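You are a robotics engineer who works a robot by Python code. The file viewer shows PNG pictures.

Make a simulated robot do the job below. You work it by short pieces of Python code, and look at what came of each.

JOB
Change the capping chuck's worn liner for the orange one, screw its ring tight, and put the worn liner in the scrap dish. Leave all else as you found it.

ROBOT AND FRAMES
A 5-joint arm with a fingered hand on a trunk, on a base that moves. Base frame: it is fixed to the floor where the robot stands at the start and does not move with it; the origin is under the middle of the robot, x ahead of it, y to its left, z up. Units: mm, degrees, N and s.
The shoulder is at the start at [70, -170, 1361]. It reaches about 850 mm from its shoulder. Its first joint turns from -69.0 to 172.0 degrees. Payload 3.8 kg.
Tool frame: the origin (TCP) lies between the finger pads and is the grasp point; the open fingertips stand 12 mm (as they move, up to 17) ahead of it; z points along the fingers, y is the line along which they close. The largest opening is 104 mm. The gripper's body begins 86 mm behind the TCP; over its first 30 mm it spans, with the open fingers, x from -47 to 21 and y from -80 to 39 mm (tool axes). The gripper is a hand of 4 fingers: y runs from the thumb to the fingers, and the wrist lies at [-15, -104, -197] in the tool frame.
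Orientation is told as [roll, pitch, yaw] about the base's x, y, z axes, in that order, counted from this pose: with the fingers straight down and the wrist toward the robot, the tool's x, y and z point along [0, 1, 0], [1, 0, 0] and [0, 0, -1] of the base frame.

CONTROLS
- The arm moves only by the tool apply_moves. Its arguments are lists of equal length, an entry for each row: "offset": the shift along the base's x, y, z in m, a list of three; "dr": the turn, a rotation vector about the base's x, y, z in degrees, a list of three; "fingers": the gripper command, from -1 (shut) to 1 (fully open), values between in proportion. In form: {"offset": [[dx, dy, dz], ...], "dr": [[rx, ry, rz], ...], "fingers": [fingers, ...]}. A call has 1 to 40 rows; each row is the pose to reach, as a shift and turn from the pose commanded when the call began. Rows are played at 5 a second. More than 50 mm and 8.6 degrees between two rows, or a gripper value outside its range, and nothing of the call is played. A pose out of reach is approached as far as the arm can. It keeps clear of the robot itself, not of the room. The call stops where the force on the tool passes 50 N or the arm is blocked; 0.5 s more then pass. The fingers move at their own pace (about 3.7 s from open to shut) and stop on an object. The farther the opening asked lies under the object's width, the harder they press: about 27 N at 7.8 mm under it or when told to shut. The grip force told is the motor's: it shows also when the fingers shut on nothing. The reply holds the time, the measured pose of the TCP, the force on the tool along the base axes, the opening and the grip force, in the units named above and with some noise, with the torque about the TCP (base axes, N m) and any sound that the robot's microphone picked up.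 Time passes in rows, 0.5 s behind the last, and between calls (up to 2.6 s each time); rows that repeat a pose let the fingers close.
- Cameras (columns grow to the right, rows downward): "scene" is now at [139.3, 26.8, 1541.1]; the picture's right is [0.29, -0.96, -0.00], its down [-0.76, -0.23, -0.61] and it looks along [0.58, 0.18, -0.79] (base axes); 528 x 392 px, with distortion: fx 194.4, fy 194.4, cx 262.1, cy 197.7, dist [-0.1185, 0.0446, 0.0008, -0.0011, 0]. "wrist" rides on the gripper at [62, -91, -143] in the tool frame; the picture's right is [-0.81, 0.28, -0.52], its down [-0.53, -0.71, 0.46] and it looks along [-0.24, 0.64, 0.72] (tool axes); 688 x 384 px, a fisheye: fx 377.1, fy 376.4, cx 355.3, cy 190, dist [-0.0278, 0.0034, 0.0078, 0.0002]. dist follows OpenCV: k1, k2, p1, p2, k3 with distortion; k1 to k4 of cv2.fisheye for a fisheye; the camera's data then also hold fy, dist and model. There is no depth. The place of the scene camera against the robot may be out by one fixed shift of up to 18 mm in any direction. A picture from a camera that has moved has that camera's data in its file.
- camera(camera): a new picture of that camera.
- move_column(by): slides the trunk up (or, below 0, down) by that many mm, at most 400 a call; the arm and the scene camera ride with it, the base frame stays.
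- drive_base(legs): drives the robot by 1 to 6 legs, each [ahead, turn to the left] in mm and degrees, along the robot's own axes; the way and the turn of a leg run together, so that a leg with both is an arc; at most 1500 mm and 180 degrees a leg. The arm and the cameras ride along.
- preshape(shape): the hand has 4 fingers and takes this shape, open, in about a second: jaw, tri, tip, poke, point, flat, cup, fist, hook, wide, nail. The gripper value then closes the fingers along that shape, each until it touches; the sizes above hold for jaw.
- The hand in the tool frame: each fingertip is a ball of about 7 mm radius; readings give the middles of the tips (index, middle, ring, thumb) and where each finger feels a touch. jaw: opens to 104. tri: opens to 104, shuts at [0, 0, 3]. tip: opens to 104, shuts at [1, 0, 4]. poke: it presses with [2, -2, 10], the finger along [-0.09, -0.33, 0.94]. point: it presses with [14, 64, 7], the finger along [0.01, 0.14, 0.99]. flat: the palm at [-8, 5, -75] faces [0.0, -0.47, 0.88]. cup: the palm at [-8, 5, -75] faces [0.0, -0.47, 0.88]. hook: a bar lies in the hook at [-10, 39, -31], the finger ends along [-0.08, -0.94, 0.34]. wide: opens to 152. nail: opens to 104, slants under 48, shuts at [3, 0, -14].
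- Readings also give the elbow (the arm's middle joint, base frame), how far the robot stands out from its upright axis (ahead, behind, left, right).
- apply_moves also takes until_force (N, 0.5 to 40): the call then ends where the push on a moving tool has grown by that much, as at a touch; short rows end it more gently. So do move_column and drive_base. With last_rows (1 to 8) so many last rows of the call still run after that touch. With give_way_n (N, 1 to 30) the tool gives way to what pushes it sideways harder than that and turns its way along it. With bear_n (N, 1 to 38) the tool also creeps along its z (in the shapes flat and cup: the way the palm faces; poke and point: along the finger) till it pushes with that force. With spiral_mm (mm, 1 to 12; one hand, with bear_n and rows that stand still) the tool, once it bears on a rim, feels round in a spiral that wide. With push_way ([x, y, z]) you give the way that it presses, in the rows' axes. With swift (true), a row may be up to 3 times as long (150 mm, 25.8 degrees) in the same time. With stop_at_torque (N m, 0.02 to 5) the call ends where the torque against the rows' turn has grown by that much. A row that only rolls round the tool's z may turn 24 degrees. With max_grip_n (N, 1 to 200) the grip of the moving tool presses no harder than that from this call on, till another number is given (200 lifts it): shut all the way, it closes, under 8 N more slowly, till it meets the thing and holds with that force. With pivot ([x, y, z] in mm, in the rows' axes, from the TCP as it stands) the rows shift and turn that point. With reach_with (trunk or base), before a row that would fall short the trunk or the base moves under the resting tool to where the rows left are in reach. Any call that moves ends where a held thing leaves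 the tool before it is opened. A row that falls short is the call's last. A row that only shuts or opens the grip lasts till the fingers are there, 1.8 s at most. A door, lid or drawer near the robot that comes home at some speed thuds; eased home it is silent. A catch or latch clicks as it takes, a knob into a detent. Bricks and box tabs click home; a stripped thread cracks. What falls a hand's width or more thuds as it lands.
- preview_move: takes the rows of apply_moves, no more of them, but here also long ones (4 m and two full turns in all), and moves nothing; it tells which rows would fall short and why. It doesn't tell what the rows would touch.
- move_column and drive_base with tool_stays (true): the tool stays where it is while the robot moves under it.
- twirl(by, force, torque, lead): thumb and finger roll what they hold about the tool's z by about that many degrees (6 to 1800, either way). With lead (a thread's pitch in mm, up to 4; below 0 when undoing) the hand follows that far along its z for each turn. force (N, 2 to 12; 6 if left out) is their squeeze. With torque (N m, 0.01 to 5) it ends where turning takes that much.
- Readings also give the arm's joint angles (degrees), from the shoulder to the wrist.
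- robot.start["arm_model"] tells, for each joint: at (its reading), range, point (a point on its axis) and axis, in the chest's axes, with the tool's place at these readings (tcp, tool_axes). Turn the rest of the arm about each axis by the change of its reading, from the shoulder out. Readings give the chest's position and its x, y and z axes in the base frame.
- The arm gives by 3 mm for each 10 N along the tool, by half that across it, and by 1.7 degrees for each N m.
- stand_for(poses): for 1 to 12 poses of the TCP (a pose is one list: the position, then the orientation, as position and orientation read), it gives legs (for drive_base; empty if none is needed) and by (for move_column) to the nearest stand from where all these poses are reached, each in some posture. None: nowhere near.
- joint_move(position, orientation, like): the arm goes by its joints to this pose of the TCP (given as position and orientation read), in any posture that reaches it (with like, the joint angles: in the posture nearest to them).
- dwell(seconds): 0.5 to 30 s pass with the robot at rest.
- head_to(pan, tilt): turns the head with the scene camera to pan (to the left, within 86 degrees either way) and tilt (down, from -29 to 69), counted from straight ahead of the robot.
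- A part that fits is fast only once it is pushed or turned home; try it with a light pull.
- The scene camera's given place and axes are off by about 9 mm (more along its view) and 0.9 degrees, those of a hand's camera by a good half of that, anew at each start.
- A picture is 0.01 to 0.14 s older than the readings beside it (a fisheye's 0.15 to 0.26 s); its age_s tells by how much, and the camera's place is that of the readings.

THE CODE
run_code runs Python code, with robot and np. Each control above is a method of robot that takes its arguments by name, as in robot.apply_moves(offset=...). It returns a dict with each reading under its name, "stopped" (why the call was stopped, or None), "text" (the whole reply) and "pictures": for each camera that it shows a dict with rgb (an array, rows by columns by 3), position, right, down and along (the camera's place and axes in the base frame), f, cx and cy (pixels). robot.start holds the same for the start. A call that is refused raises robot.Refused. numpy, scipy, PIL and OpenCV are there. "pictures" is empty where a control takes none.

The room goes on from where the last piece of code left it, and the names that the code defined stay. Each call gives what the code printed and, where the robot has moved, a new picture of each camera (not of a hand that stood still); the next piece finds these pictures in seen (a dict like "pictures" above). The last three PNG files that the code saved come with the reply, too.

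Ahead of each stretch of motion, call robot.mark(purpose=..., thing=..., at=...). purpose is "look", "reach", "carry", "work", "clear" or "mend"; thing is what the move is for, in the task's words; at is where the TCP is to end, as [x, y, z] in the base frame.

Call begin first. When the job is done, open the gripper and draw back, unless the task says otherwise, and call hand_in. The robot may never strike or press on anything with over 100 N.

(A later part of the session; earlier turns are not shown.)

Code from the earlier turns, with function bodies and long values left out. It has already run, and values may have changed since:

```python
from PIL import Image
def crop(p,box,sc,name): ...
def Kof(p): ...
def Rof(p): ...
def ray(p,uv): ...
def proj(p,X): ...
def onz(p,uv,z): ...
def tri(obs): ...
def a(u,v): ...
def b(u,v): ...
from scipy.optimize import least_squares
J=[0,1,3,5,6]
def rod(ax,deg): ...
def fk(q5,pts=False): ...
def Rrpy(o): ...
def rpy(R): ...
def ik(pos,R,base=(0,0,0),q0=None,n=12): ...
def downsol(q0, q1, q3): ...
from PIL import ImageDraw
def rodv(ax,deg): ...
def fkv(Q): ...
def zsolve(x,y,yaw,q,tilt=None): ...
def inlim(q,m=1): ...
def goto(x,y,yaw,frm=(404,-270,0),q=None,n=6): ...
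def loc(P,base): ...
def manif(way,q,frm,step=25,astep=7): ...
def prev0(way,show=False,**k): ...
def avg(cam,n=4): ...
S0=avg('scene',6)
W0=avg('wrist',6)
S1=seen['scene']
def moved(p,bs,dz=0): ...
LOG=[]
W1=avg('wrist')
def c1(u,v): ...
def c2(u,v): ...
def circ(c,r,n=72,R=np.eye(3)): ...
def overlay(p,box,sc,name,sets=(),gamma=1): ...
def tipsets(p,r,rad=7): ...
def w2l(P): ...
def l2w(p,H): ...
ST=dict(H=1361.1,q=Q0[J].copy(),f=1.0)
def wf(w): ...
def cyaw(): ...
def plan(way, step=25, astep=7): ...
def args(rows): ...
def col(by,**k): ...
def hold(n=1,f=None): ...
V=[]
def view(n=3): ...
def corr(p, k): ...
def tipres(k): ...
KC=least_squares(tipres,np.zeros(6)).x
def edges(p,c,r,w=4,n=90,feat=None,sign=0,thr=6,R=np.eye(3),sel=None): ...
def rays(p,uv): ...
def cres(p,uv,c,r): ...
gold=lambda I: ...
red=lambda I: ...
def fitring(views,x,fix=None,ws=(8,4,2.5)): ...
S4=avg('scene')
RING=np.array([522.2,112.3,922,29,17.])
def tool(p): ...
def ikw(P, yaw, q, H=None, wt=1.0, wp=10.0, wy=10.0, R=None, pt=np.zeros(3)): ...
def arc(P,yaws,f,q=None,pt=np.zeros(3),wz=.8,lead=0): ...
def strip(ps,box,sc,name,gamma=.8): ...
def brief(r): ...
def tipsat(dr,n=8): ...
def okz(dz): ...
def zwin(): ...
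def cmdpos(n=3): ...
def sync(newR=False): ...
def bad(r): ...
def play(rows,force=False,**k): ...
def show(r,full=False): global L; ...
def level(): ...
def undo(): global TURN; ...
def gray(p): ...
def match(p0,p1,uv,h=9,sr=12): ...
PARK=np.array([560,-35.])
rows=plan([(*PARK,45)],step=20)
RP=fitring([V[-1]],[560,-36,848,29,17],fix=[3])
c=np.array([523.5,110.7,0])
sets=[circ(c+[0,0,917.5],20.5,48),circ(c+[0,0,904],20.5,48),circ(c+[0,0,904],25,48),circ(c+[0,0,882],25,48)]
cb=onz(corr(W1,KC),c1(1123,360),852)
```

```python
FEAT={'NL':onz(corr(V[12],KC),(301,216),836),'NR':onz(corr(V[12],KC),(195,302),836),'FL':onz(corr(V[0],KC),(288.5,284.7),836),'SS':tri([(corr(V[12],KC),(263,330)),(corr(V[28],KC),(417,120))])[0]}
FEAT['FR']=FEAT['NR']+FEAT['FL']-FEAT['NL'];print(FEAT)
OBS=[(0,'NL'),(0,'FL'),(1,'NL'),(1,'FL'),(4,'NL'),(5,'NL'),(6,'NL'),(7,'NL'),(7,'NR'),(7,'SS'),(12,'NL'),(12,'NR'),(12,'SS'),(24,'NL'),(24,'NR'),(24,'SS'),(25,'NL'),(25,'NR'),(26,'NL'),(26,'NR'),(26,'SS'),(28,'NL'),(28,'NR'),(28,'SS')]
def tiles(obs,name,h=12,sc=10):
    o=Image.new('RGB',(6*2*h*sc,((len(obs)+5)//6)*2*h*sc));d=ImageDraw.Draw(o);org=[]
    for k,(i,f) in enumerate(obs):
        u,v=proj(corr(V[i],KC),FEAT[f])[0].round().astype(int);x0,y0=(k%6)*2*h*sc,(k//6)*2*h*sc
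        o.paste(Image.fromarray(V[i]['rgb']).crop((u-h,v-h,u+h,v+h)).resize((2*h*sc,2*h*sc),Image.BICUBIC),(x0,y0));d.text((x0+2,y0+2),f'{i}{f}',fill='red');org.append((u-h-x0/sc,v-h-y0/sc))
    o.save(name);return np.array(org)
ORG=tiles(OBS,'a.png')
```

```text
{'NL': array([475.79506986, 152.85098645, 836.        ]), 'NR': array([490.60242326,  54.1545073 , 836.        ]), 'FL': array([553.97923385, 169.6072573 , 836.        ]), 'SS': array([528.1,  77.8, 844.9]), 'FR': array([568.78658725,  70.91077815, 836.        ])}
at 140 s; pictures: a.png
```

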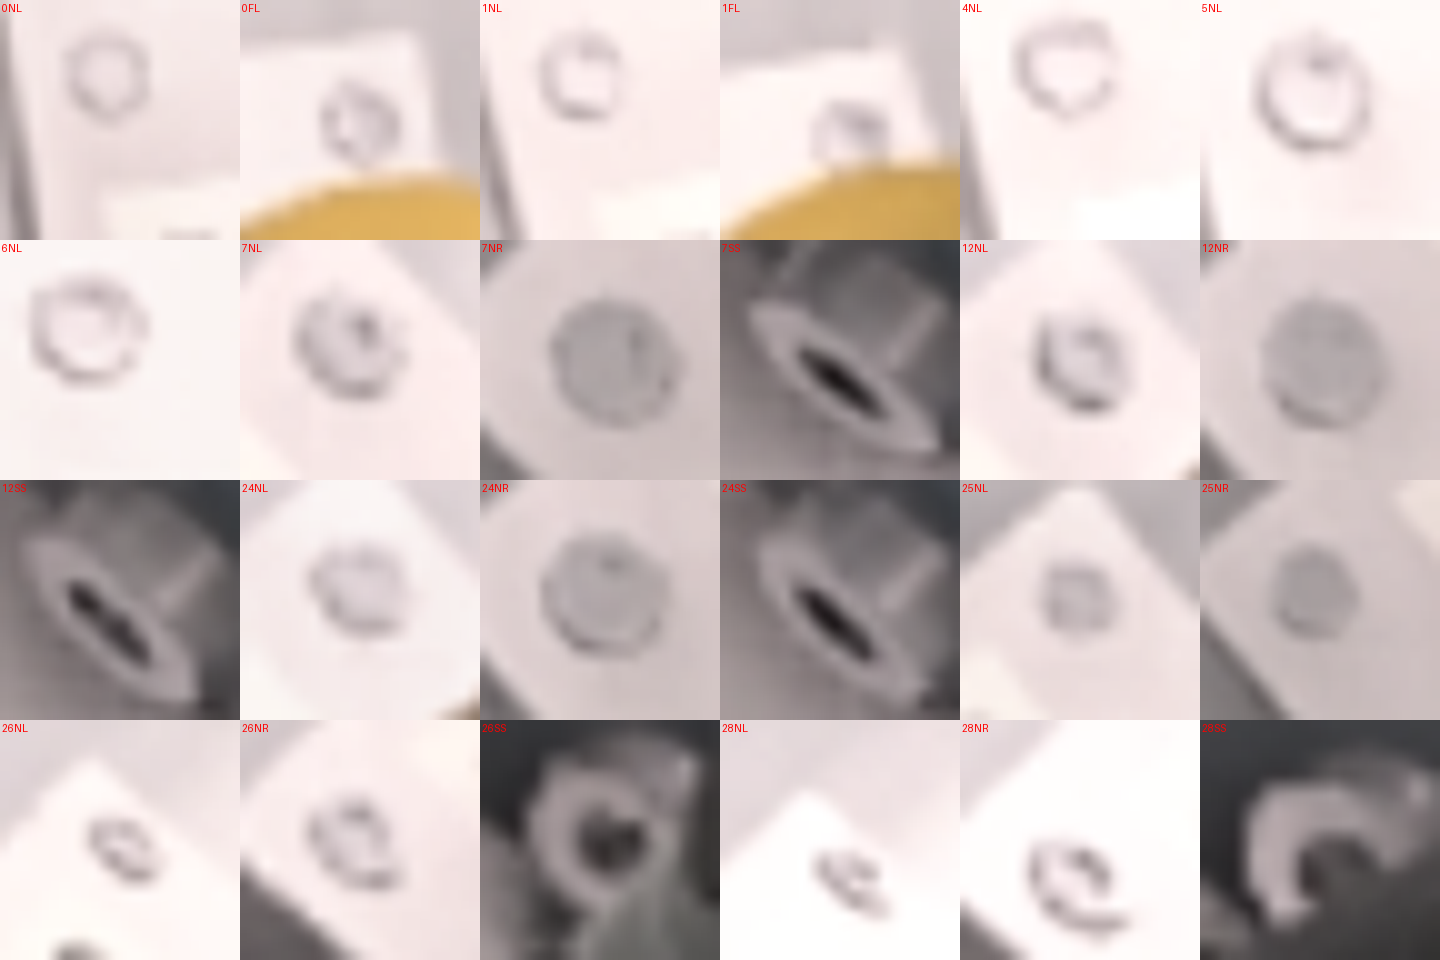

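```python
PX=np.array([(108,77),(361,124),(583,77),(851,138),(1066,68),(1315,95),(90,331),(350,346),(616,364),(843,381),(1083,360),(1325,364),(110,622),(361,590),(606,596),(838,624),(1079,600),(1316,594),(124,850),(355,845),(609,842),(853,882),(1083,884),(1340,875)],float)
UV=ORG+(PX+.5)/10-.5
vi=sorted({i for i,f in OBS});fn=['NL','NR','FL','SS']
RE={}
for i in(0,1,4,5,6,7,12):
    x=fitring([V[i]],RING,fix=[3],ws=(6,4,2.5))[0];c=corr(V[i],KC)
    eo,ei=edges(c,x[:3],29,2,feat=gold,sign=-1,thr=12),edges(c,x[:3],17,2,feat=red,sign=1,thr=15)
    RE[i]=(eo[abs(cres(c,eo,x[:3],29))<.6][::3],ei[abs(cres(c,ei,x[:3],17))<.6][::3])
rise={0:0,1:0,4:0,5:0,6:0,7:.33,12:2.14}
def ba(y):
    k=y[:6];F=y[6:18].reshape(4,3);rg=y[18:23];dv=y[23:].reshape(-1,6);cs={i:corr(V[i],k+dv[n]) for n,i in enumerate(vi)}
    o=[(proj(cs[i],F[fn.index(f)])[0]-uv)/.4 for (i,f),uv in zip(OBS,UV)]
    o+=[np.r_[cres(cs[i],eo,rg[:3]+[0,0,rise[i]],rg[3]),cres(cs[i],ei,rg[:3]+[0,0,rise[i]],rg[4])]/.6 for i,(eo,ei) in RE.items()]
    o+=[(dv/[.7,.7,.7,.1,.1,.1]).ravel(),tipres(k)*np.r_[[.5]*6,[1]*6],[(F[0,2]-F[1,2])/.2,(F[0,2]-F[2,2])/.2]]
    return np.concatenate(o)
y0=np.r_[KC,np.ravel([FEAT[f] for f in fn]),RING,np.zeros(6*len(vi))]
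r=least_squares(ba,y0,loss='soft_l1');y=r.x;sd=np.sqrt(np.diag(np.linalg.inv(r.jac.T@r.jac)))
print(y[:6].round(2),sd[:6].round(2));print(y[6:18].reshape(4,3).round(1));print(y[18:23].round(2),sd[18:23].round(2));print(dict(zip(vi,y[23:].reshape(-1,6)[:,:3].round(1).tolist())));print(tipres(y[:6]).round(1),r.cost)
KC2=y[:6].copy();RG2=y[18:23].copy()
c=np.r_[RG2[:2],RG2[2]-920.5]
sets=[circ(c+[0,0,917.5],21,48),circ(c+[0,0,905],21,48),circ(c+[0,0,905],25,48),circ(c+[0,0,882],25,48)]
overlay(corr(V[28],KC2),(400,0,540,130),7,'a.png',sets,gamma=.8)
overlay(corr(V[25],KC2),(220,260,340,365),7,'b.png',sets,gamma=.8)
```

```text
[ 2.62  1.99 -0.4  -0.26  0.29 -0.67] [1.05 0.97 1.24 0.2  0.2  0.22]
[[475.9 155.5 832.3]
 [491.4  55.2 832.4]
 [556.6 168.1 832.3]
 [529.4  76.5 845.5]]
[523.74 111.64 919.46  29.35  17.21] [0.56 0.6  1.21 0.15 0.09]
{0: [0.1, -0.1, 0.5], 1: [0.1, 0.2, 0.1], 4: [-0.2, -0.6, 0.1], 5: [0.8, 0.2, -0.1], 6: [-0.8, 0.6, -0.5], 7: [-0.0, -0.3, -0.0], 12: [0.2, 0.1, 0.1], 24: [-0.1, 0.0, 0.2], 25: [0.2, 0.3, -0.3], 26: [-0.5, -0.5, 0.3], 28: [0.4, 0.1, -0.4]}
[ 0.4  0.5  0.  -0.2  0.1  0.1  0.9  0.7 -0.1 -0.7  0.8 -1.9] 37.801009095981826
at 140 s; pictures: a.png, b.png
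```

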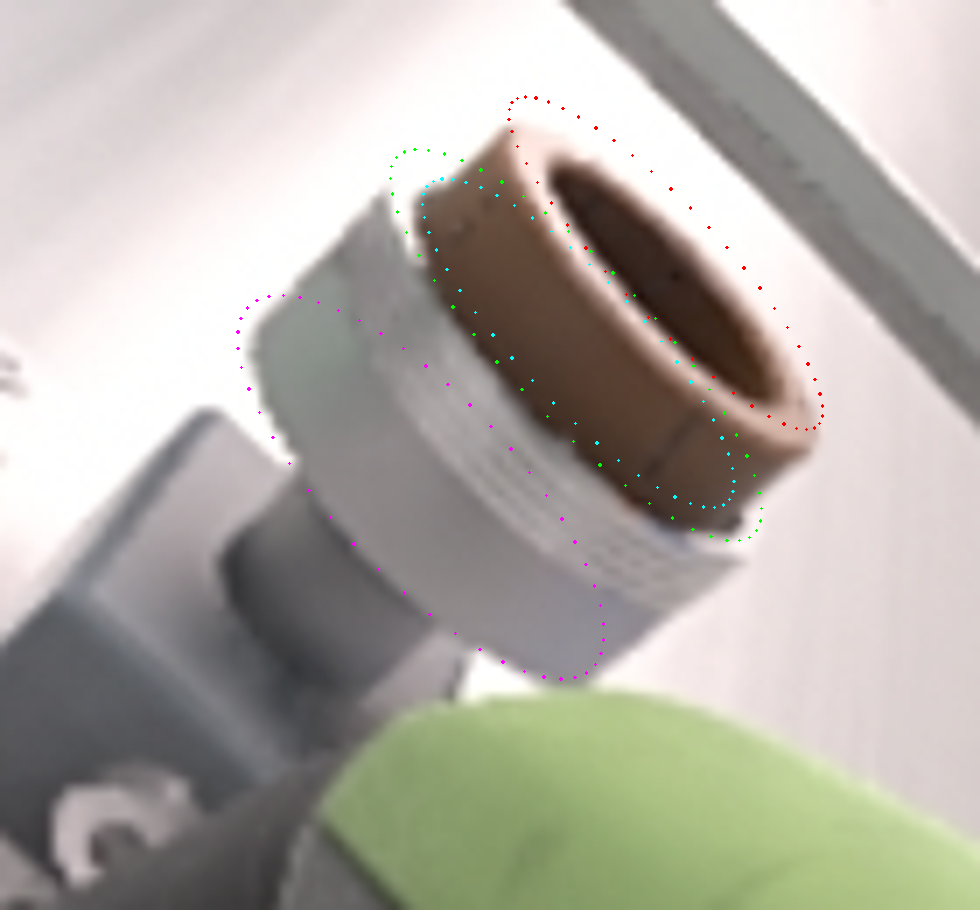

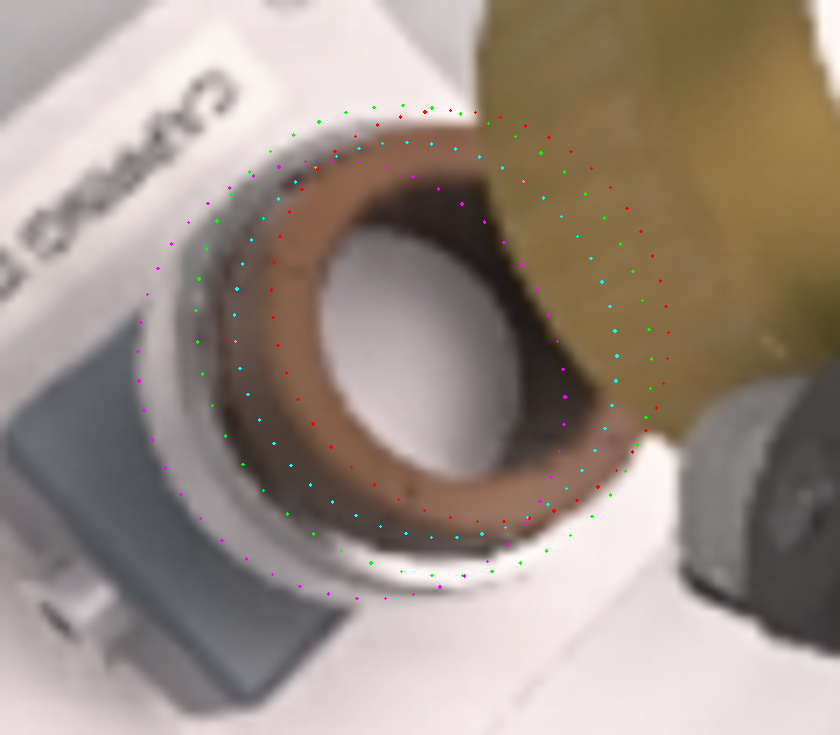

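```python
KC=KC2.copy()
col(1368-ST['H'])
robot.mark(purpose='reach',thing="the worn liner",at=[523,111,914])
rows=plan([(535,60,42),(522.6,111.4,35)],step=22)
for w in rows[2:]: w['f']=wf(60)
print([w['p'].round().tolist() for w in rows])
play(rows);view()
brown=lambda I:I[...,0]-I[...,2]
def fitc(p,c,r,feat,sign,ws=(6,3,2),thr=4,fix=(2,),sel=None):
    x=np.r_[c,r].astype(float);fr=[i for i in range(4) if i not in fix]
    for w in ws:
        e=edges(p,x[:3],x[3],w,feat=feat,sign=sign,thr=thr,sel=sel)
        def f(y):
            z=x.copy();z[fr]=y;return cres(p,e,z[:3],z[3])
        o=least_squares(f,x[fr],loss='cauchy',f_scale=.4);x[fr]=o.x
    return x.round(2),round(float(np.median(abs(o.fun))),2),len(e)
c=corr(V[-1],KC);x=fitc(c,[523.5,111,914.5],21,brown,-1);print(x)
overlay(c,(235,270,355,375),7,'a.png',[circ(x[0][:3],x[0][3]),circ(np.r_[x[0][:2],902],25)],gamma=.8)
```

```text
time_s: 141.2 | position: [560.5, -35.9, 896.4] | orientation: [0.3, -0.1, 107.8] | wrist_force: [0.5, -0.9, 0.1] | moment: [-0.01, 0.02, 0.01] | gripper_width: 71.1 | finger_force: 0.0 | fingertips: [[7.6, 40.9, 4.2], [-9.2, 41.7, 3.7], [-24.8, -6.7, -54.5], [0.5, -43.6, 2.4]] | chest position: [83.2, -107.2, 1367.4]
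  cmd [560.  -35.7 896.4] 1368.0 [-820.0, 120.0]
[[555.0, -17.0, 906.0], [550.0, 3.0, 918.0], [545.0, 22.0, 931.0], [540.0, 41.0, 945.0], [535.0, 60.0, 961.0], [531.0, 77.0, 976.0], [527.0, 94.0, 993.0], [523.0, 111.0, 1012.0]]
time_s: 142.7 | position: [534.1, 61.5, 960.0] | orientation: [0.3, 0.0, 104.8] | wrist_force: [-0.3, 0.2, 0.1] | moment: [-0.03, -0.06, 0.02] | gripper_width: 59.5 | finger_force: 0.0 | fingertips: [[8.1, 37.3, 4.6], [-9.3, 37.0, 4.3], [-24.8, -6.7, -54.5], [-1.1, -36.3, 2.6]] | out of reach, approached as far as the arm can: row 6 (row 6: the arm can't take that pose from this posture; short by 24.0 mm and 2.0 degrees) | chest position: [82.7, -106.7, 1367.4]
  sync [ 12.6 -49.9 -53.4] [535.2  61.5 958.1] H 1368.0 -> 1364.8 [-2.8  4.7] chest 1367.4
  cmd [535.2  61.5 958.1] [  0.3   0.  104.8] [-54.6 104.  115.7  -0.8  69.6]
view 29
(array([522.95, 114.  , 914.5 ,  21.38]), 0.29, 77)
at 143 s; pictures: scene, wrist, a.png
```

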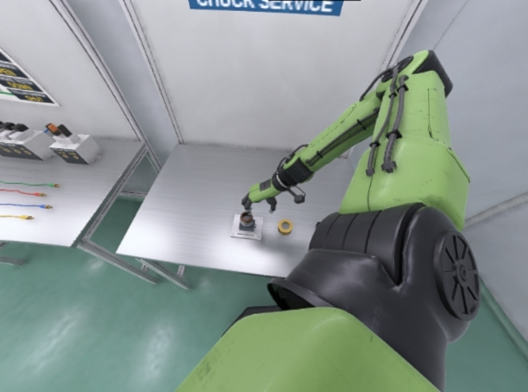

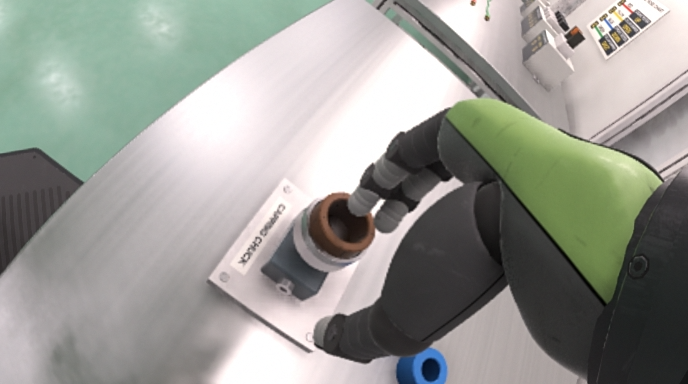

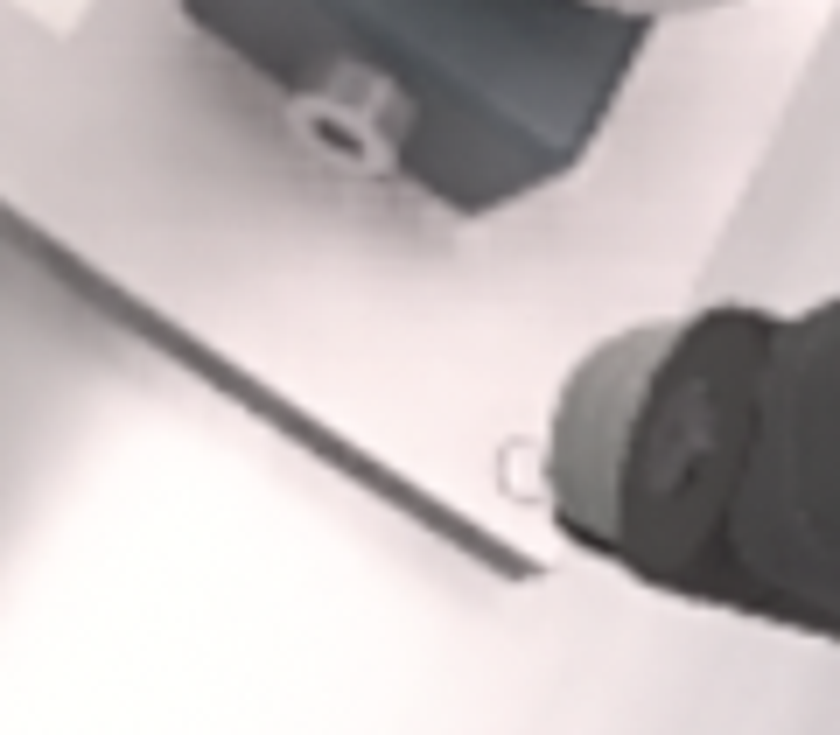

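```python
import re
def fails(A):
    pv=robot.preview_move(**A)
    return [int(x)-1 for x in re.findall(r'\d+',pv['would fall short'].split('(')[0])] if 'would fall short' in pv else []
def windows(rows,rg=np.arange(-8,8.1,1)):
    ok=np.ones((len(rg),len(rows)),bool)
    for i,dz in enumerate(rg):
        ok[i,fails(args([dict(w,p=w['p']+[0,0,dz]) for w in rows]))]=False
    return np.array([(rg[o].min(),rg[o].max()) if o.any() else (np.nan,np.nan) for o in ok.T])
ST['H']=1367.4
rows=plan([(522.6,111.4,35),(522.6,111.4,57),(522.6,111.4,-8),(522.6,111.4,35),(560,-35,45)],step=20,astep=8)
for w,x in zip(rows,windows(rows)): print(w['p'].round(),round(rpy(w['R'])[2]-62.6),x,x.mean())
print(L['chest position'],L['chest axes'])
# the model against all free readings
for r in LOG:
    if 'joint angles' in r and r['time_s']>9 and abs(r['wrist_force'][2])<3:
        pp,RR=fk(np.array(r['joint angles'])[J]);Rc=np.array(r['chest axes']).T
        print(r['time_s'],(np.array(r['position'])-Rc@pp-r['chest position']).round(1),(np.array(r['orientation'])-rpy(Rc@RR)).round(1),round(r['chest position'][2]+r['trunk travel left (down, up)'][1],1))
```

```text
[531.  78. 977.] 40 [-6.  0.] -3.0
[527.  95. 993.] 37 [-5.  1.] -2.0
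[ 523.  111. 1011.] 35 [-3.  4.] 0.5
[ 523.  111. 1012.] 42 [-4.  4.] 0.0
[ 523.  111. 1014.] 50 [-4.  3.] -0.5
[ 523.  111. 1018.] 57 [-4.  4.] 0.0
[ 523.  111. 1014.] 50 [-3.  4.] 0.5
[ 523.  111. 1012.] 43 [-3.  4.] 0.5
[ 523.  111. 1011.] 35 [-2.  4.] 1.0
[ 523.  111. 1012.] 28 [-3.  4.] 0.5
[ 523.  111. 1014.] 21 [-3.  4.] 0.5
[ 523.  111. 1018.] 14 [-3.  4.] 0.5
[ 523.  111. 1021.] 6 [-3.  4.] 0.5
[ 523.  111. 1022.] -1 [-4.  4.] 0.0
[ 523.  111. 1016.] -8 [-3.  7.] 2.0
[ 523.  111. 1022.] -1 [-4.  4.] 0.0
[ 523.  111. 1021.] 6 [-3.  5.] 1.0
[ 523.  111. 1018.] 13 [-3.  4.] 0.5
[ 523.  111. 1014.] 21 [-4.  3.] -0.5
[ 523.  111. 1012.] 28 [-3.  3.] 0.0
[ 523.  111. 1011.] 35 [-4.  3.] -0.5
[527.  93. 991.] 36 [-3.  3.] 0.0
[532.  75. 973.] 37 [-3.  3.] 0.0
[537.  57. 957.] 39 [-4.  2.] -1.0
[541.  38. 941.] 40 [-4.  1.] -1.5
[546.  20. 928.] 41 [-5.  1.] -2.0
[551.   2. 916.] 42 [-4.  1.] -1.5
[555. -17. 905.] 44 [-3.  2.] -0.5
[560. -35. 896.] 45 [-4.  1.] -1.5
[82.7, -106.7, 1367.4] [[0.4605, 0.8876, -0.0003], [-0.8876, 0.4605, 0.0], [0.0001, 0.0002, 1.0]]
9.8 [-0.5  1.3 -0.2] [0. 0. 0.] 1487.3
10.8 [0.5 0.2 0.2] [-0.1 -0.1  0.1] 1487.3
11.7 [0.2 0.  0. ] [-0.  -0.   0.1] 1486.9
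12.7 [ 0.1 -0.5 -1. ] [ 0.  -0.   0.1] 1488.7
13.9 [1.  0.8 1.4] [-0.  -0.1  0.1] 1487.9
15.5 [ 1.7 -0.1  0.4] [-0.1 -0.1  0.1] 1487.9
17.2 [-0.1  0.4 -0.9] [ 0.  -0.2  0. ] 1488.6
95.0 [-0.4  2.   0.3] [-0. -0. -0.] 1487.8
95.7 [-0.1 -0.4  0.7] [0.  0.1 0.1] 1486.9
126.3 [-1.5  0.8 -2. ] [ 0. -0. -0.] 1489.1
132.4 [ 1.6 -0.6 -0.1] [ 0. -0.  0.] 1487.0
134.6 [0.8 0.4 0.5] [ 0.  -0.1 -0.1] 1487.3
138.4 [ 0.3  0.9 -0.1] [-0.1 -0.  -0.1] 1489.0
139.9 [-0.3  0.   0.2] [ 0.   0.1 -0.1] 1488.5
141.2 [1.1 0.3 0.4] [ 0.   0.  -0.2] 1487.4
142.7 [ 0.   0.9 -1.1] [0.  0.1 0.1] 1487.4
at 143 s; pictures: scene, wrist
```

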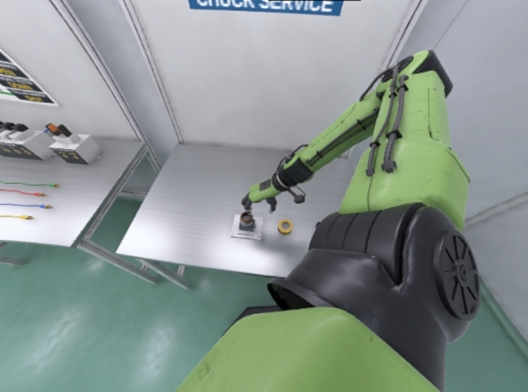

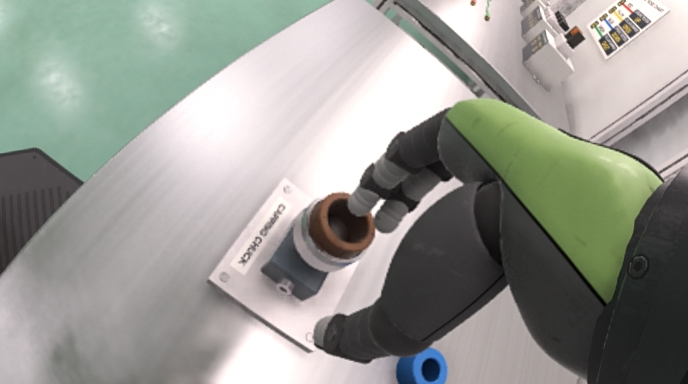

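```python
def tune(rows,gain=1):
    x=windows(rows);m=x.mean(1);assert not np.isnan(m).any(),x
    print('  tune',m.tolist(),'min width',(x[:,1]-x[:,0]).min())
    return [dict(w,p=w['p']+[0,0,gain*d]) for w,d in zip(rows,m)]
def Hnow(): return .5*(1487.7-L['trunk travel left (down, up)'][1])+.5*L['chest position'][2]
def sync(newR=False):
    p,_=cmdpos();old=ST['p'].copy(),ST['H'];ST['p']=p
    if newR: ST['R']=Rrpy(L['orientation'])
    ST['q']=np.array(L['joint angles'])[J];ST['H']=Hnow()
    print('  sync',(p-old[0]).round(1),p.round(1),'H',round(old[1],1),'->',round(ST['H'],1))
r=play(tune(plan([(522.6,111.4,35)],step=14)));view()
assert not bad(r)
c=corr(V[-1],KC);x=fitc(c,[523.5,111,914.5],21,brown,-1);print(x)
col(928-ST['p'][2]);sync()
```

```text
tune [-3.0, -2.0, 0.5, -0.5] min width 6.0
time_s: 143.8 | position: [523.7, 110.2, 1010.6] | orientation: [-0.1, 0.2, 97.9] | wrist_force: [-0.3, 0.7, -0.3] | moment: [-0.01, -0.04, -0.02] | gripper_width: 59.7 | finger_force: 0.1 | fingertips: [[8.1, 37.3, 4.6], [-9.3, 37.0, 4.3], [-24.8, -6.7, -54.5], [-1.1, -36.3, 2.6]] | chest position: [83.9, -106.2, 1368.2]
  cmd [ 522.6  111.4 1010.5] [ 0.   0.  97.6] [-49.1 113.5 123.1 -10.9  86. ]
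view 30
(array([523.57, 116.14, 914.5 ,  21.5 ]), 0.05, 90)
time_s: 145.3 | position: [521.9, 111.1, 928.3] | orientation: [-0.1, 0.0, 97.9] | wrist_force: [0.2, -0.6, 0.7] | moment: [0.0, 0.03, 0.02] | gripper_width: 59.7 | finger_force: 0.0 | fingertips: [[8.1, 37.3, 4.6], [-9.3, 37.0, 4.3], [-24.8, -6.7, -54.5], [-1.1, -36.3, 2.6]] | chest position: [83.0, -106.9, 1285.1]
  cmd [522.6 111.4 928. ] 1284.9 [-737.0, 203.0]
  sync [ 0.6 -0.6  0.1] [523.2 110.8 928.1] H 1284.9 -> 1284.9
at 145 s; pictures: scene, wrist
```

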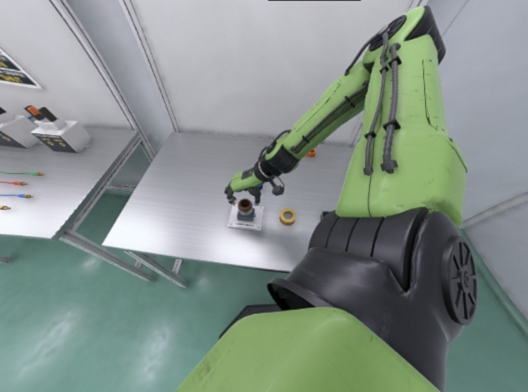

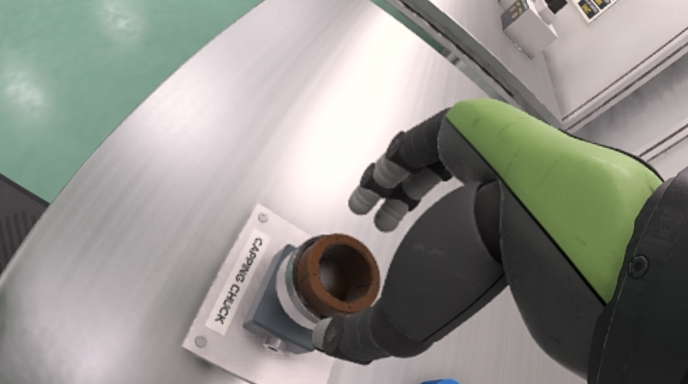

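```python
col(-14.3)
play(hold(3,wf(27)),max_grip_n=14);view()
def intool(v,X):
    p,R=tool(v);return R.T@(np.array(X[:3])-p)
c=corr(V[-1],KC);x=fitc(c,[523.5,111,914.5],21,brown,-1,sel=lambda a,u:u[0]<375 and u[1]<295);print(x,intool(V[-1],x[0]))
overlay(c,(280,200,420,335),7,'a.png',[circ(x[0][:3],x[0][3]),circ(np.r_[x[0][:2],902],25)],gamma=.7)
```

```text
time_s: 146.2 | position: [523.5, 111.8, 913.9] | orientation: [-0.1, 0.1, 97.9] | wrist_force: [-0.2, -0.4, 0.1] | moment: [0.0, 0.01, 0.02] | gripper_width: 59.7 | finger_force: 0.0 | fingertips: [[8.1, 37.3, 4.6], [-9.3, 37.0, 4.3], [-24.8, -6.7, -54.5], [-1.1, -36.3, 2.6]] | chest position: [84.7, -106.5, 1270.3]
  cmd [523.2 110.8 913.8] 1270.6 [-723.0, 217.0]
time_s: 147.8 | position: [523.6, 112.0, 914.3] | orientation: [-0.1, 0.0, 97.9] | wrist_force: [0.6, 0.6, 3.3] | mean force: [0.1, 0.43, 1.18] | moment: [0.06, -0.02, 0.01] | gripper_width: 36.3 | finger_force: 13.8 | fingertips: [[9.1, 24.1, 4.8], [-8.7, 26.5, 3.9], [-25.1, -6.1, -62.3], [0.4, -27.1, 1.8]] | touch: [[7.8, 20.2, 4.4], [-7.3, 23.4, 9.3], -, [-0.7, -20.0, 3.1]] | chest position: [84.8, -106.6, 1270.4]
  cmd [523.2 110.8 913.8] [ 0.   0.  97.6] [-49.1 113.5 122.9 -10.7  85.6]
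view 31
(array([523.47, 111.25, 914.5 ,  20.59]), 0.18, 41) [-0.57133514  0.87842609 -2.15236221]
at 148 s; pictures: scene, wrist, a.png
```

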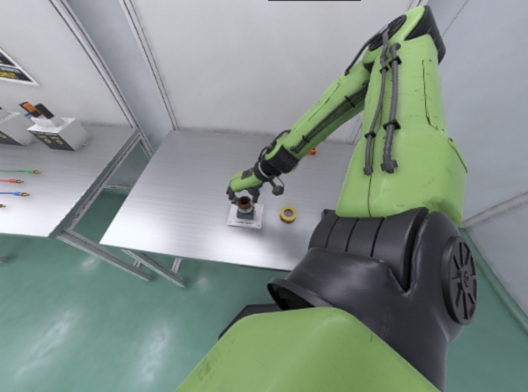

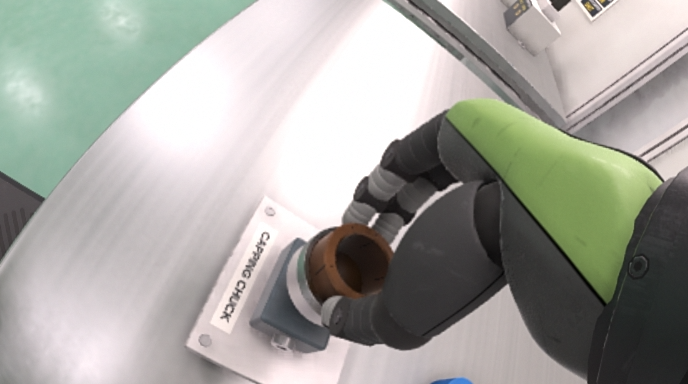

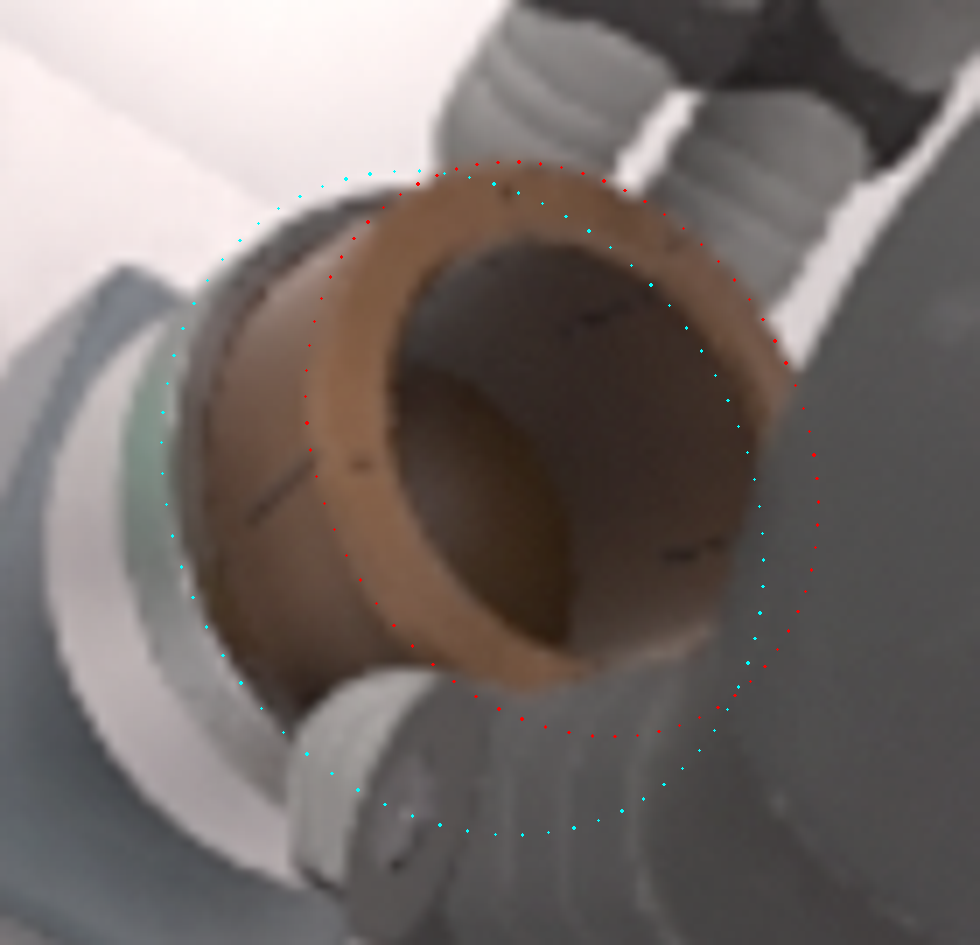

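```python
SEAT=dict(p=ST['p'].copy(),R=ST['R'].copy(),H=ST['H'],v=31)
robot.mark(purpose='carry',thing="the worn liner",at=[550,-232,851])
r=col(24,until_force=12);view()
w0=corr(W0,KC)
print([onz(w0,uv,856).round() for uv in[(247,110),(354,166),(333,249),(205,187)]],[onz(w0,uv,826).round() for uv in[(243,125),(340,178),(320,255),(203,201)]])
```

```text
time_s: 149.9 | position: [523.1, 110.6, 937.9] | orientation: [-0.1, 0.1, 97.9] | wrist_force: [-0.4, -1.2, 0.0] | moment: [-0.02, -0.02, 0.01] | gripper_width: 34.3 | finger_force: 10.0 | fingertips: [[9.1, 24.1, 4.8], [-9.2, 25.2, 3.8], [-24.5, -4.9, -65.4], [0.4, -27.1, 1.8]] | touch: [[7.4, 19.2, 4.2], [-8.0, 20.1, 4.2], -, [-1.4, -20.9, 3.2]] | chest position: [84.0, -107.2, 1294.9]
  cmd [523.2 110.8 937.8] 1294.6 [-747.0, 193.0]
view 32
[array([ 604., -159.,  856.]), array([ 626., -301.,  856.]), array([ 511., -315.,  856.]), array([ 493., -173.,  856.])] [array([ 608., -163.,  826.]), array([ 624., -299.,  826.]), array([ 515., -314.,  826.]), array([ 495., -177.,  826.])]
at 150 s; pictures: scene, wrist
```

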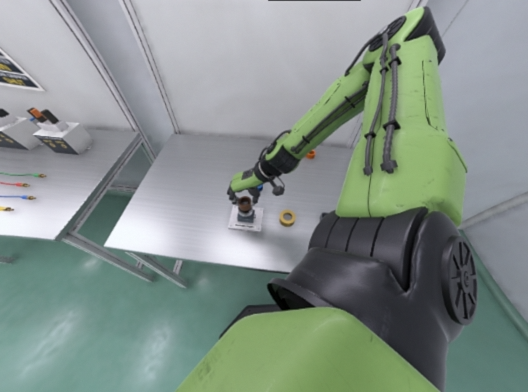

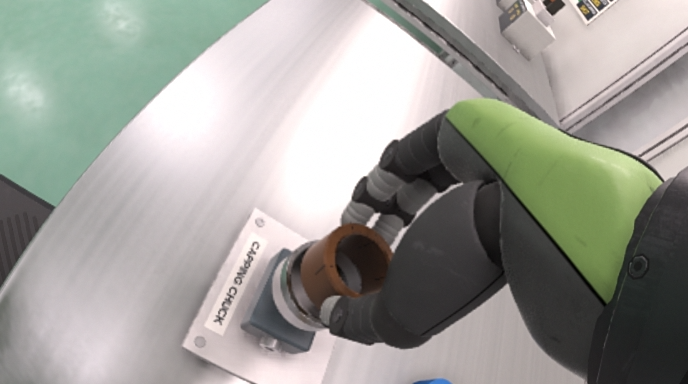

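```python
from scipy.interpolate import PchipInterpolator
def flow(way,step=24):
    W=np.array([(*ST['p'][:2],cyaw())]+list(way),float);sL=np.r_[0,np.cumsum(np.linalg.norm(np.diff(W,axis=0)*[1,1,3],axis=1))]
    sp=PchipInterpolator(sL,W);ss=np.linspace(0,sL[-1],41)
    fine=plan([tuple(c) for c in sp(ss[1:])],step=1e3,astep=1e3);P=np.array([ST['p']]+[w['p'] for w in fine])
    d=np.r_[0,np.cumsum(np.maximum(np.linalg.norm(np.diff(P,axis=0),axis=1),abs(np.diff(sp(ss)[:,2]))*step/7))]
    n=int(np.ceil(d[-1]/step))+2;v=np.minimum(1,np.minimum(np.arange(n)+.9,np.arange(n)[::-1]+.7)/2.5);u=np.cumsum(v)/v.sum()*d[-1]
    return plan([tuple(c) for c in sp(np.interp(u,d,ss))],step=1e3,astep=1e3)
col(1447-ST['H']);sync();view()
rows=flow([(558,-232,22)],step=30);print([w['p'].round().tolist() for w in rows],rows[-1]['q'])
r=play(tune(rows));view()
overlay(V[33],(230,290,350,384),7,'a.png',gamma=.8)
```

```text
time_s: 152.2 | position: [525.0, 110.7, 1089.3] | orientation: [0.0, 0.0, 97.9] | wrist_force: [0.2, 0.3, 0.6] | moment: [-0.03, -0.01, -0.01] | gripper_width: 34.3 | finger_force: 9.9 | fingertips: [[9.1, 24.1, 4.8], [-9.2, 25.2, 3.8], [-24.5, -4.9, -65.4], [0.4, -27.1, 1.8]] | touch: [[7.4, 20.4, 4.8], [-8.3, 20.0, 4.5], -, [-1.1, -20.4, 3.2]] | chest position: [84.6, -107.7, 1447.7]
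  cmd [ 523.2  110.8 1090.2] 1447.0 [-900.0, 40.0]
  sync [ 0.   0.1 -0. ] [ 523.2  110.9 1090.2] H 1447.0 -> 1447.7
view 33
[[524.0, 104.0, 1083.0], [526.0, 88.0, 1067.0], [528.0, 67.0, 1047.0], [530.0, 45.0, 1028.0], [532.0, 23.0, 1009.0], [534.0, 1.0, 992.0], [537.0, -23.0, 974.0], [539.0, -47.0, 958.0], [542.0, -72.0, 943.0], [544.0, -97.0, 929.0], [547.0, -123.0, 917.0], [550.0, -150.0, 906.0], [552.0, -177.0, 896.0], [555.0, -205.0, 889.0], [557.0, -224.0, 885.0], [558.0, -232.0, 883.0]] [-62.95952734  59.30531167  79.23544461  25.97307711  40.52560603]
  tune [-0.5, -1.0, 1.0, -0.5, -1.0, -1.5, -0.5, 0.0, 0.5, -0.5, -0.5, -1.0, -1.0, -2.0, -1.5, -2.5] min width 5.0
time_s: 156.0 | position: [558.6, -232.0, 882.0] | orientation: [-0.2, 0.0, 84.5] | wrist_force: [0.0, 0.0, -0.5] | moment: [0.0, 0.03, 0.0] | gripper_width: 35.6 | finger_force: 10.0 | fingertips: [[9.1, 24.1, 4.8], [-7.7, 25.6, 4.4], [-24.5, -4.9, -65.4], [1.7, -25.7, 2.9]] | touch: [[7.1, 19.0, 3.9], [-6.7, 20.2, 3.5], -, [0.2, -21.0, 3.6]] | chest position: [84.2, -107.6, 1447.3]
  cmd [ 558.  -232.   880.9] [ 0.   0.  84.6] [-63.   59.3  79.2  26.   40.5]
view 34
at 156 s; pictures: scene, wrist, a.png
```

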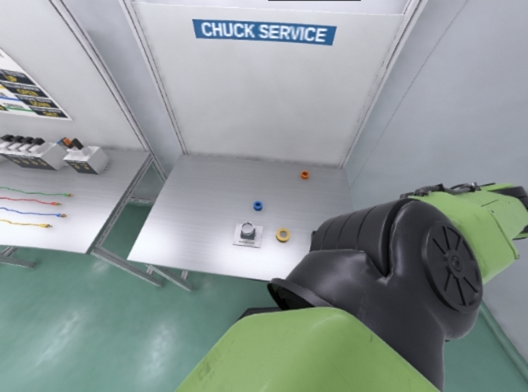

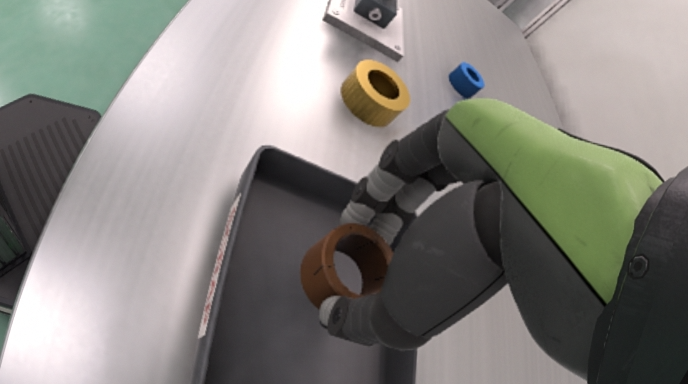

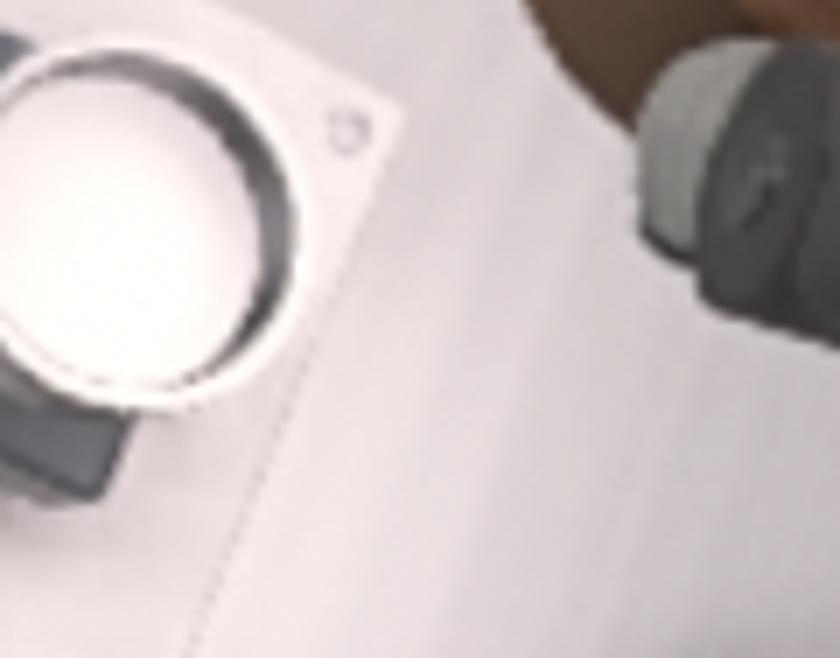

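```python
S5=avg('scene',6)
r=col(-40,until_force=3);sync()
assert r['stopped']
robot.mark(purpose='clear',thing="the worn liner",at=[558,-232,885])
play(hold(1,wf(60)));view();S6=avg('scene',6)
def blob(p,test,box):
    I=np.asarray(p['rgb'],float);w=np.clip(test(I),0,None);m=np.zeros_like(w);m[box[1]:box[3],box[0]:box[2]]=1;w=np.minimum(w*m,np.max(w*m)*.5);vv,uu=np.mgrid[:w.shape[0],:w.shape[1]]
    return np.array([(uu*w).sum(),(vv*w).sum()])/w.sum()
orange=lambda I:(I[...,0]-I[...,2])-20
bluef=lambda I:(I[...,2]-I[...,0])-30
for nm,S in(('S0',S0),('S1',S1),('S4',S4),('S5',S5),('S6',S6)):
    o=[]
    for X,tst in(([940,-82,835],orange),([677,110,835],bluef),([561,-35,835],orange)):
        u,v=proj(S,X)[0].astype(int)
        with np.errstate(all='ignore'): uv=blob(S,tst,(u-12,v-12,u+13,v+13))
        o.append(onz(S,uv,835).round(1)[:2] if np.isfinite(uv).all() else None)
    print(nm,o)
print(onz(w0,(300.5,5),823),onz(w0,(122.5,7.5),823),onz(corr(W1,KC),c1(1123,360),847),onz(corr(V[29],KC),(430,370),847),onz(corr(V[34],KC),(471.5,76),847))
```

```text
time_s: 158.9 | position: [559.0, -230.6, 846.4] | orientation: [-0.1, 0.0, 84.5] | wrist_force: [0.1, -0.9, 2.4] | moment: [0.02, -0.02, -0.04] | gripper_width: 36.1 | finger_force: 9.9 | fingertips: [[9.1, 24.1, 4.8], [-8.1, 23.6, 2.6], [-24.5, -4.9, -65.4], [0.2, -26.8, 3.2]] | touch: [[7.8, 18.8, 3.9], [-7.4, 19.5, 3.0], -, [-1.0, -21.7, 2.8]] | chest position: [83.2, -107.7, 1410.6] | stopped: the force on the tool changed by as much as was asked; the commanded pose is now the measured one
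  cmd [ 558.  -232.   845.3] 1412.1 [-864.0, 76.0]
  sync [0.1 0.2 1.6] [ 558.1 -231.8  846.9] H 1412.1 -> 1411.2
time_s: 160.2 | position: [558.9, -231.0, 846.3] | orientation: [-0.2, 0.1, 84.5] | wrist_force: [0.0, -0.1, -0.2] | mean force: [-0.11, -0.02, 0.87] | moment: [-0.01, -0.05, -0.01] | gripper_width: 59.2 | finger_force: 0.1 | fingertips: [[8.8, 36.9, 3.7], [-8.7, 37.0, 4.1], [-25.3, -6.8, -56.1], [0.1, -38.0, 2.8]] | chest position: [83.0, -107.6, 1410.6]
  cmd [ 558.1 -231.8  846.9] [ 0.   0.  84.6] [-62.8  59.2  79.2  26.   40.4]
view 35
S0 [array([931.7, -84.1]), array([678.5, 108.9]), None]
S1 [array([937.8, -72.8]), array([679.6, 117.4]), None]
S4 [array([934.7, -85. ]), None, None]
S5 [array([934.2, -83.8]), array([679. , 110.6]), array([558.5, -37.3])]
S6 [array([934.2, -84.1]), array([679.1, 110.8]), array([558.8, -37.7])]
[922.7101658  -97.67828087 823.        ] [665.11464811  92.5733531  823.        ] [679.28956718 108.84824126 847.        ] [676.95701989 109.50938411 847.        ] [675.25328899  97.02735262 847.        ]
at 160 s; pictures: scene, wrist
```

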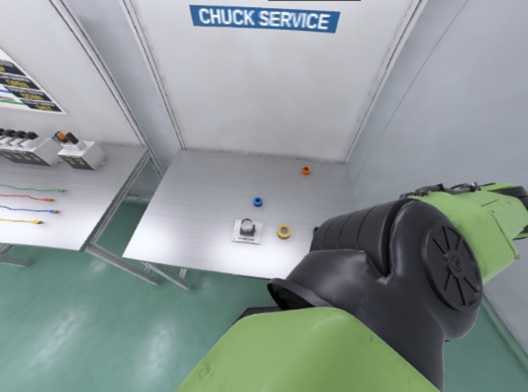

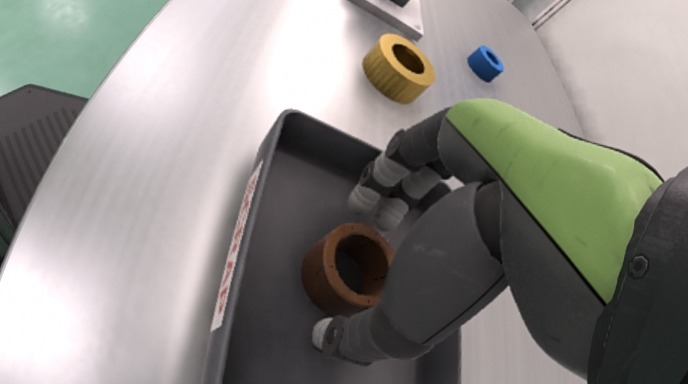

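```python
for yaw in(-15,-20,-25,-30,-35,-40):
    try:
        rows=flow([(930,-85,yaw)],step=35);w=rows[-1];print(yaw,w['p'].round(),w['q'].round(),round(w['p'][2]-ST['H']),len(rows))
    except AssertionError as e: print(yaw,e)
rows=flow([(930,-85,-28)],step=35)
for w in rows: print(w['p'].round(),w['q'].round(),l2w(fk(w['q'],True)[2][2],ST['H']).round())
print(windows(rows).tolist())
print([onz(S6,uv,823).round() for uv in[(185,150),(260,156.5),(310,161),(344,164)]],[onz(w0,uv,823).round() for uv in[(345,2),(393,33)]],[onz(corr(W1,KC),uv,823).round() for uv in[(302,6),(405,127)]])
overlay(S6,(270,140,360,200),10,'a.png')
```

```text
-15 [ 930.  -85. 1156.] [-57. 106.  37.  43. 119.] -255 17
-20 [ 930.  -85. 1133.] [-58. 106.  41.  37. 122.] -279 17
-25 [ 930.  -85. 1114.] [-60. 106.  44.  31. 127.] -297 17
-30 [ 930.  -85. 1098.] [-62. 107.  46.  25. 132.] -313 16
-35 [ 930.  -85. 1084.] [-65. 108.  48.  21. 138.] -327 16
-40 (array([ 401.24077014, -734.89508989,  -38.45      ]), array([-66.70667239, 107.35899068,  52.12270917,  14.80396344,
       141.153242  ]), np.float64(4.4110717999626966e-13))
[ 570. -227.  848.] [-62.  60.  78.  26.  43.] [ 464. -378. 1305.]
[ 594. -218.  852.] [-60.  61.  77.  25.  47.] [ 473. -371. 1304.]
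[ 625. -205.  859.] [-58.  64.  75.  24.  53.] [ 485. -361. 1305.]
[ 656. -193.  870.] [-56.  66.  74.  22.  59.] [ 497. -351. 1309.]
[ 686. -181.  883.] [-54.  69.  72.  21.  65.] [ 510. -341. 1316.]
[ 715. -170.  899.] [-53.  72.  71.  19.  71.] [ 523. -329. 1325.]
[ 743. -159.  917.] [-53.  76.  70.  18.  78.] [ 535. -317. 1336.]
[ 769. -148.  937.] [-52.  79.  69.  17.  84.] [ 547. -304. 1349.]
[ 795. -138.  958.] [-53.  83.  67.  17.  91.] [ 559. -290. 1363.]
[ 820. -129.  980.] [-53.  87.  65.  17.  98.] [ 569. -275. 1377.]
[ 844. -119. 1003.] [-54.  91.  63.  18. 104.] [ 578. -258. 1391.]
[ 867. -110. 1027.] [-56.  95.  59.  19. 111.] [ 586. -240. 1404.]
[ 890. -101. 1052.] [-57.  99.  56.  21. 118.] [ 592. -222. 1416.]
[ 911.  -92. 1078.] [-59. 103.  51.  24. 124.] [ 597. -203. 1425.]
[ 925.  -87. 1096.] [-61. 105.  47.  26. 128.] [ 600. -190. 1430.]
[ 930.  -85. 1104.] [-61. 106.  46.  27. 130.] [ 600. -185. 1431.]
[[-3.0, 3.0], [-4.0, 3.0], [-3.0, 4.0], [-3.0, 3.0], [-3.0, 5.0], [-2.0, 4.0], [-3.0, 4.0], [-3.0, 4.0], [-2.0, 5.0], [-3.0, 4.0], [-3.0, 5.0], [-4.0, 4.0], [-5.0, 4.0], [-5.0, 5.0], [-8.0, 5.0], [-8.0, 3.0]]
[array([931., 629., 823.]), array([984., 179., 823.]), array([1022., -101.,  823.]), array([1051., -292.,  823.])] [array([1039., -154.,  823.]), array([1054., -275.,  823.])] [array([959., 435., 823.]), array([1005.,  147.,  823.])]
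at 160 s; pictures: scene, wrist, a.png
```

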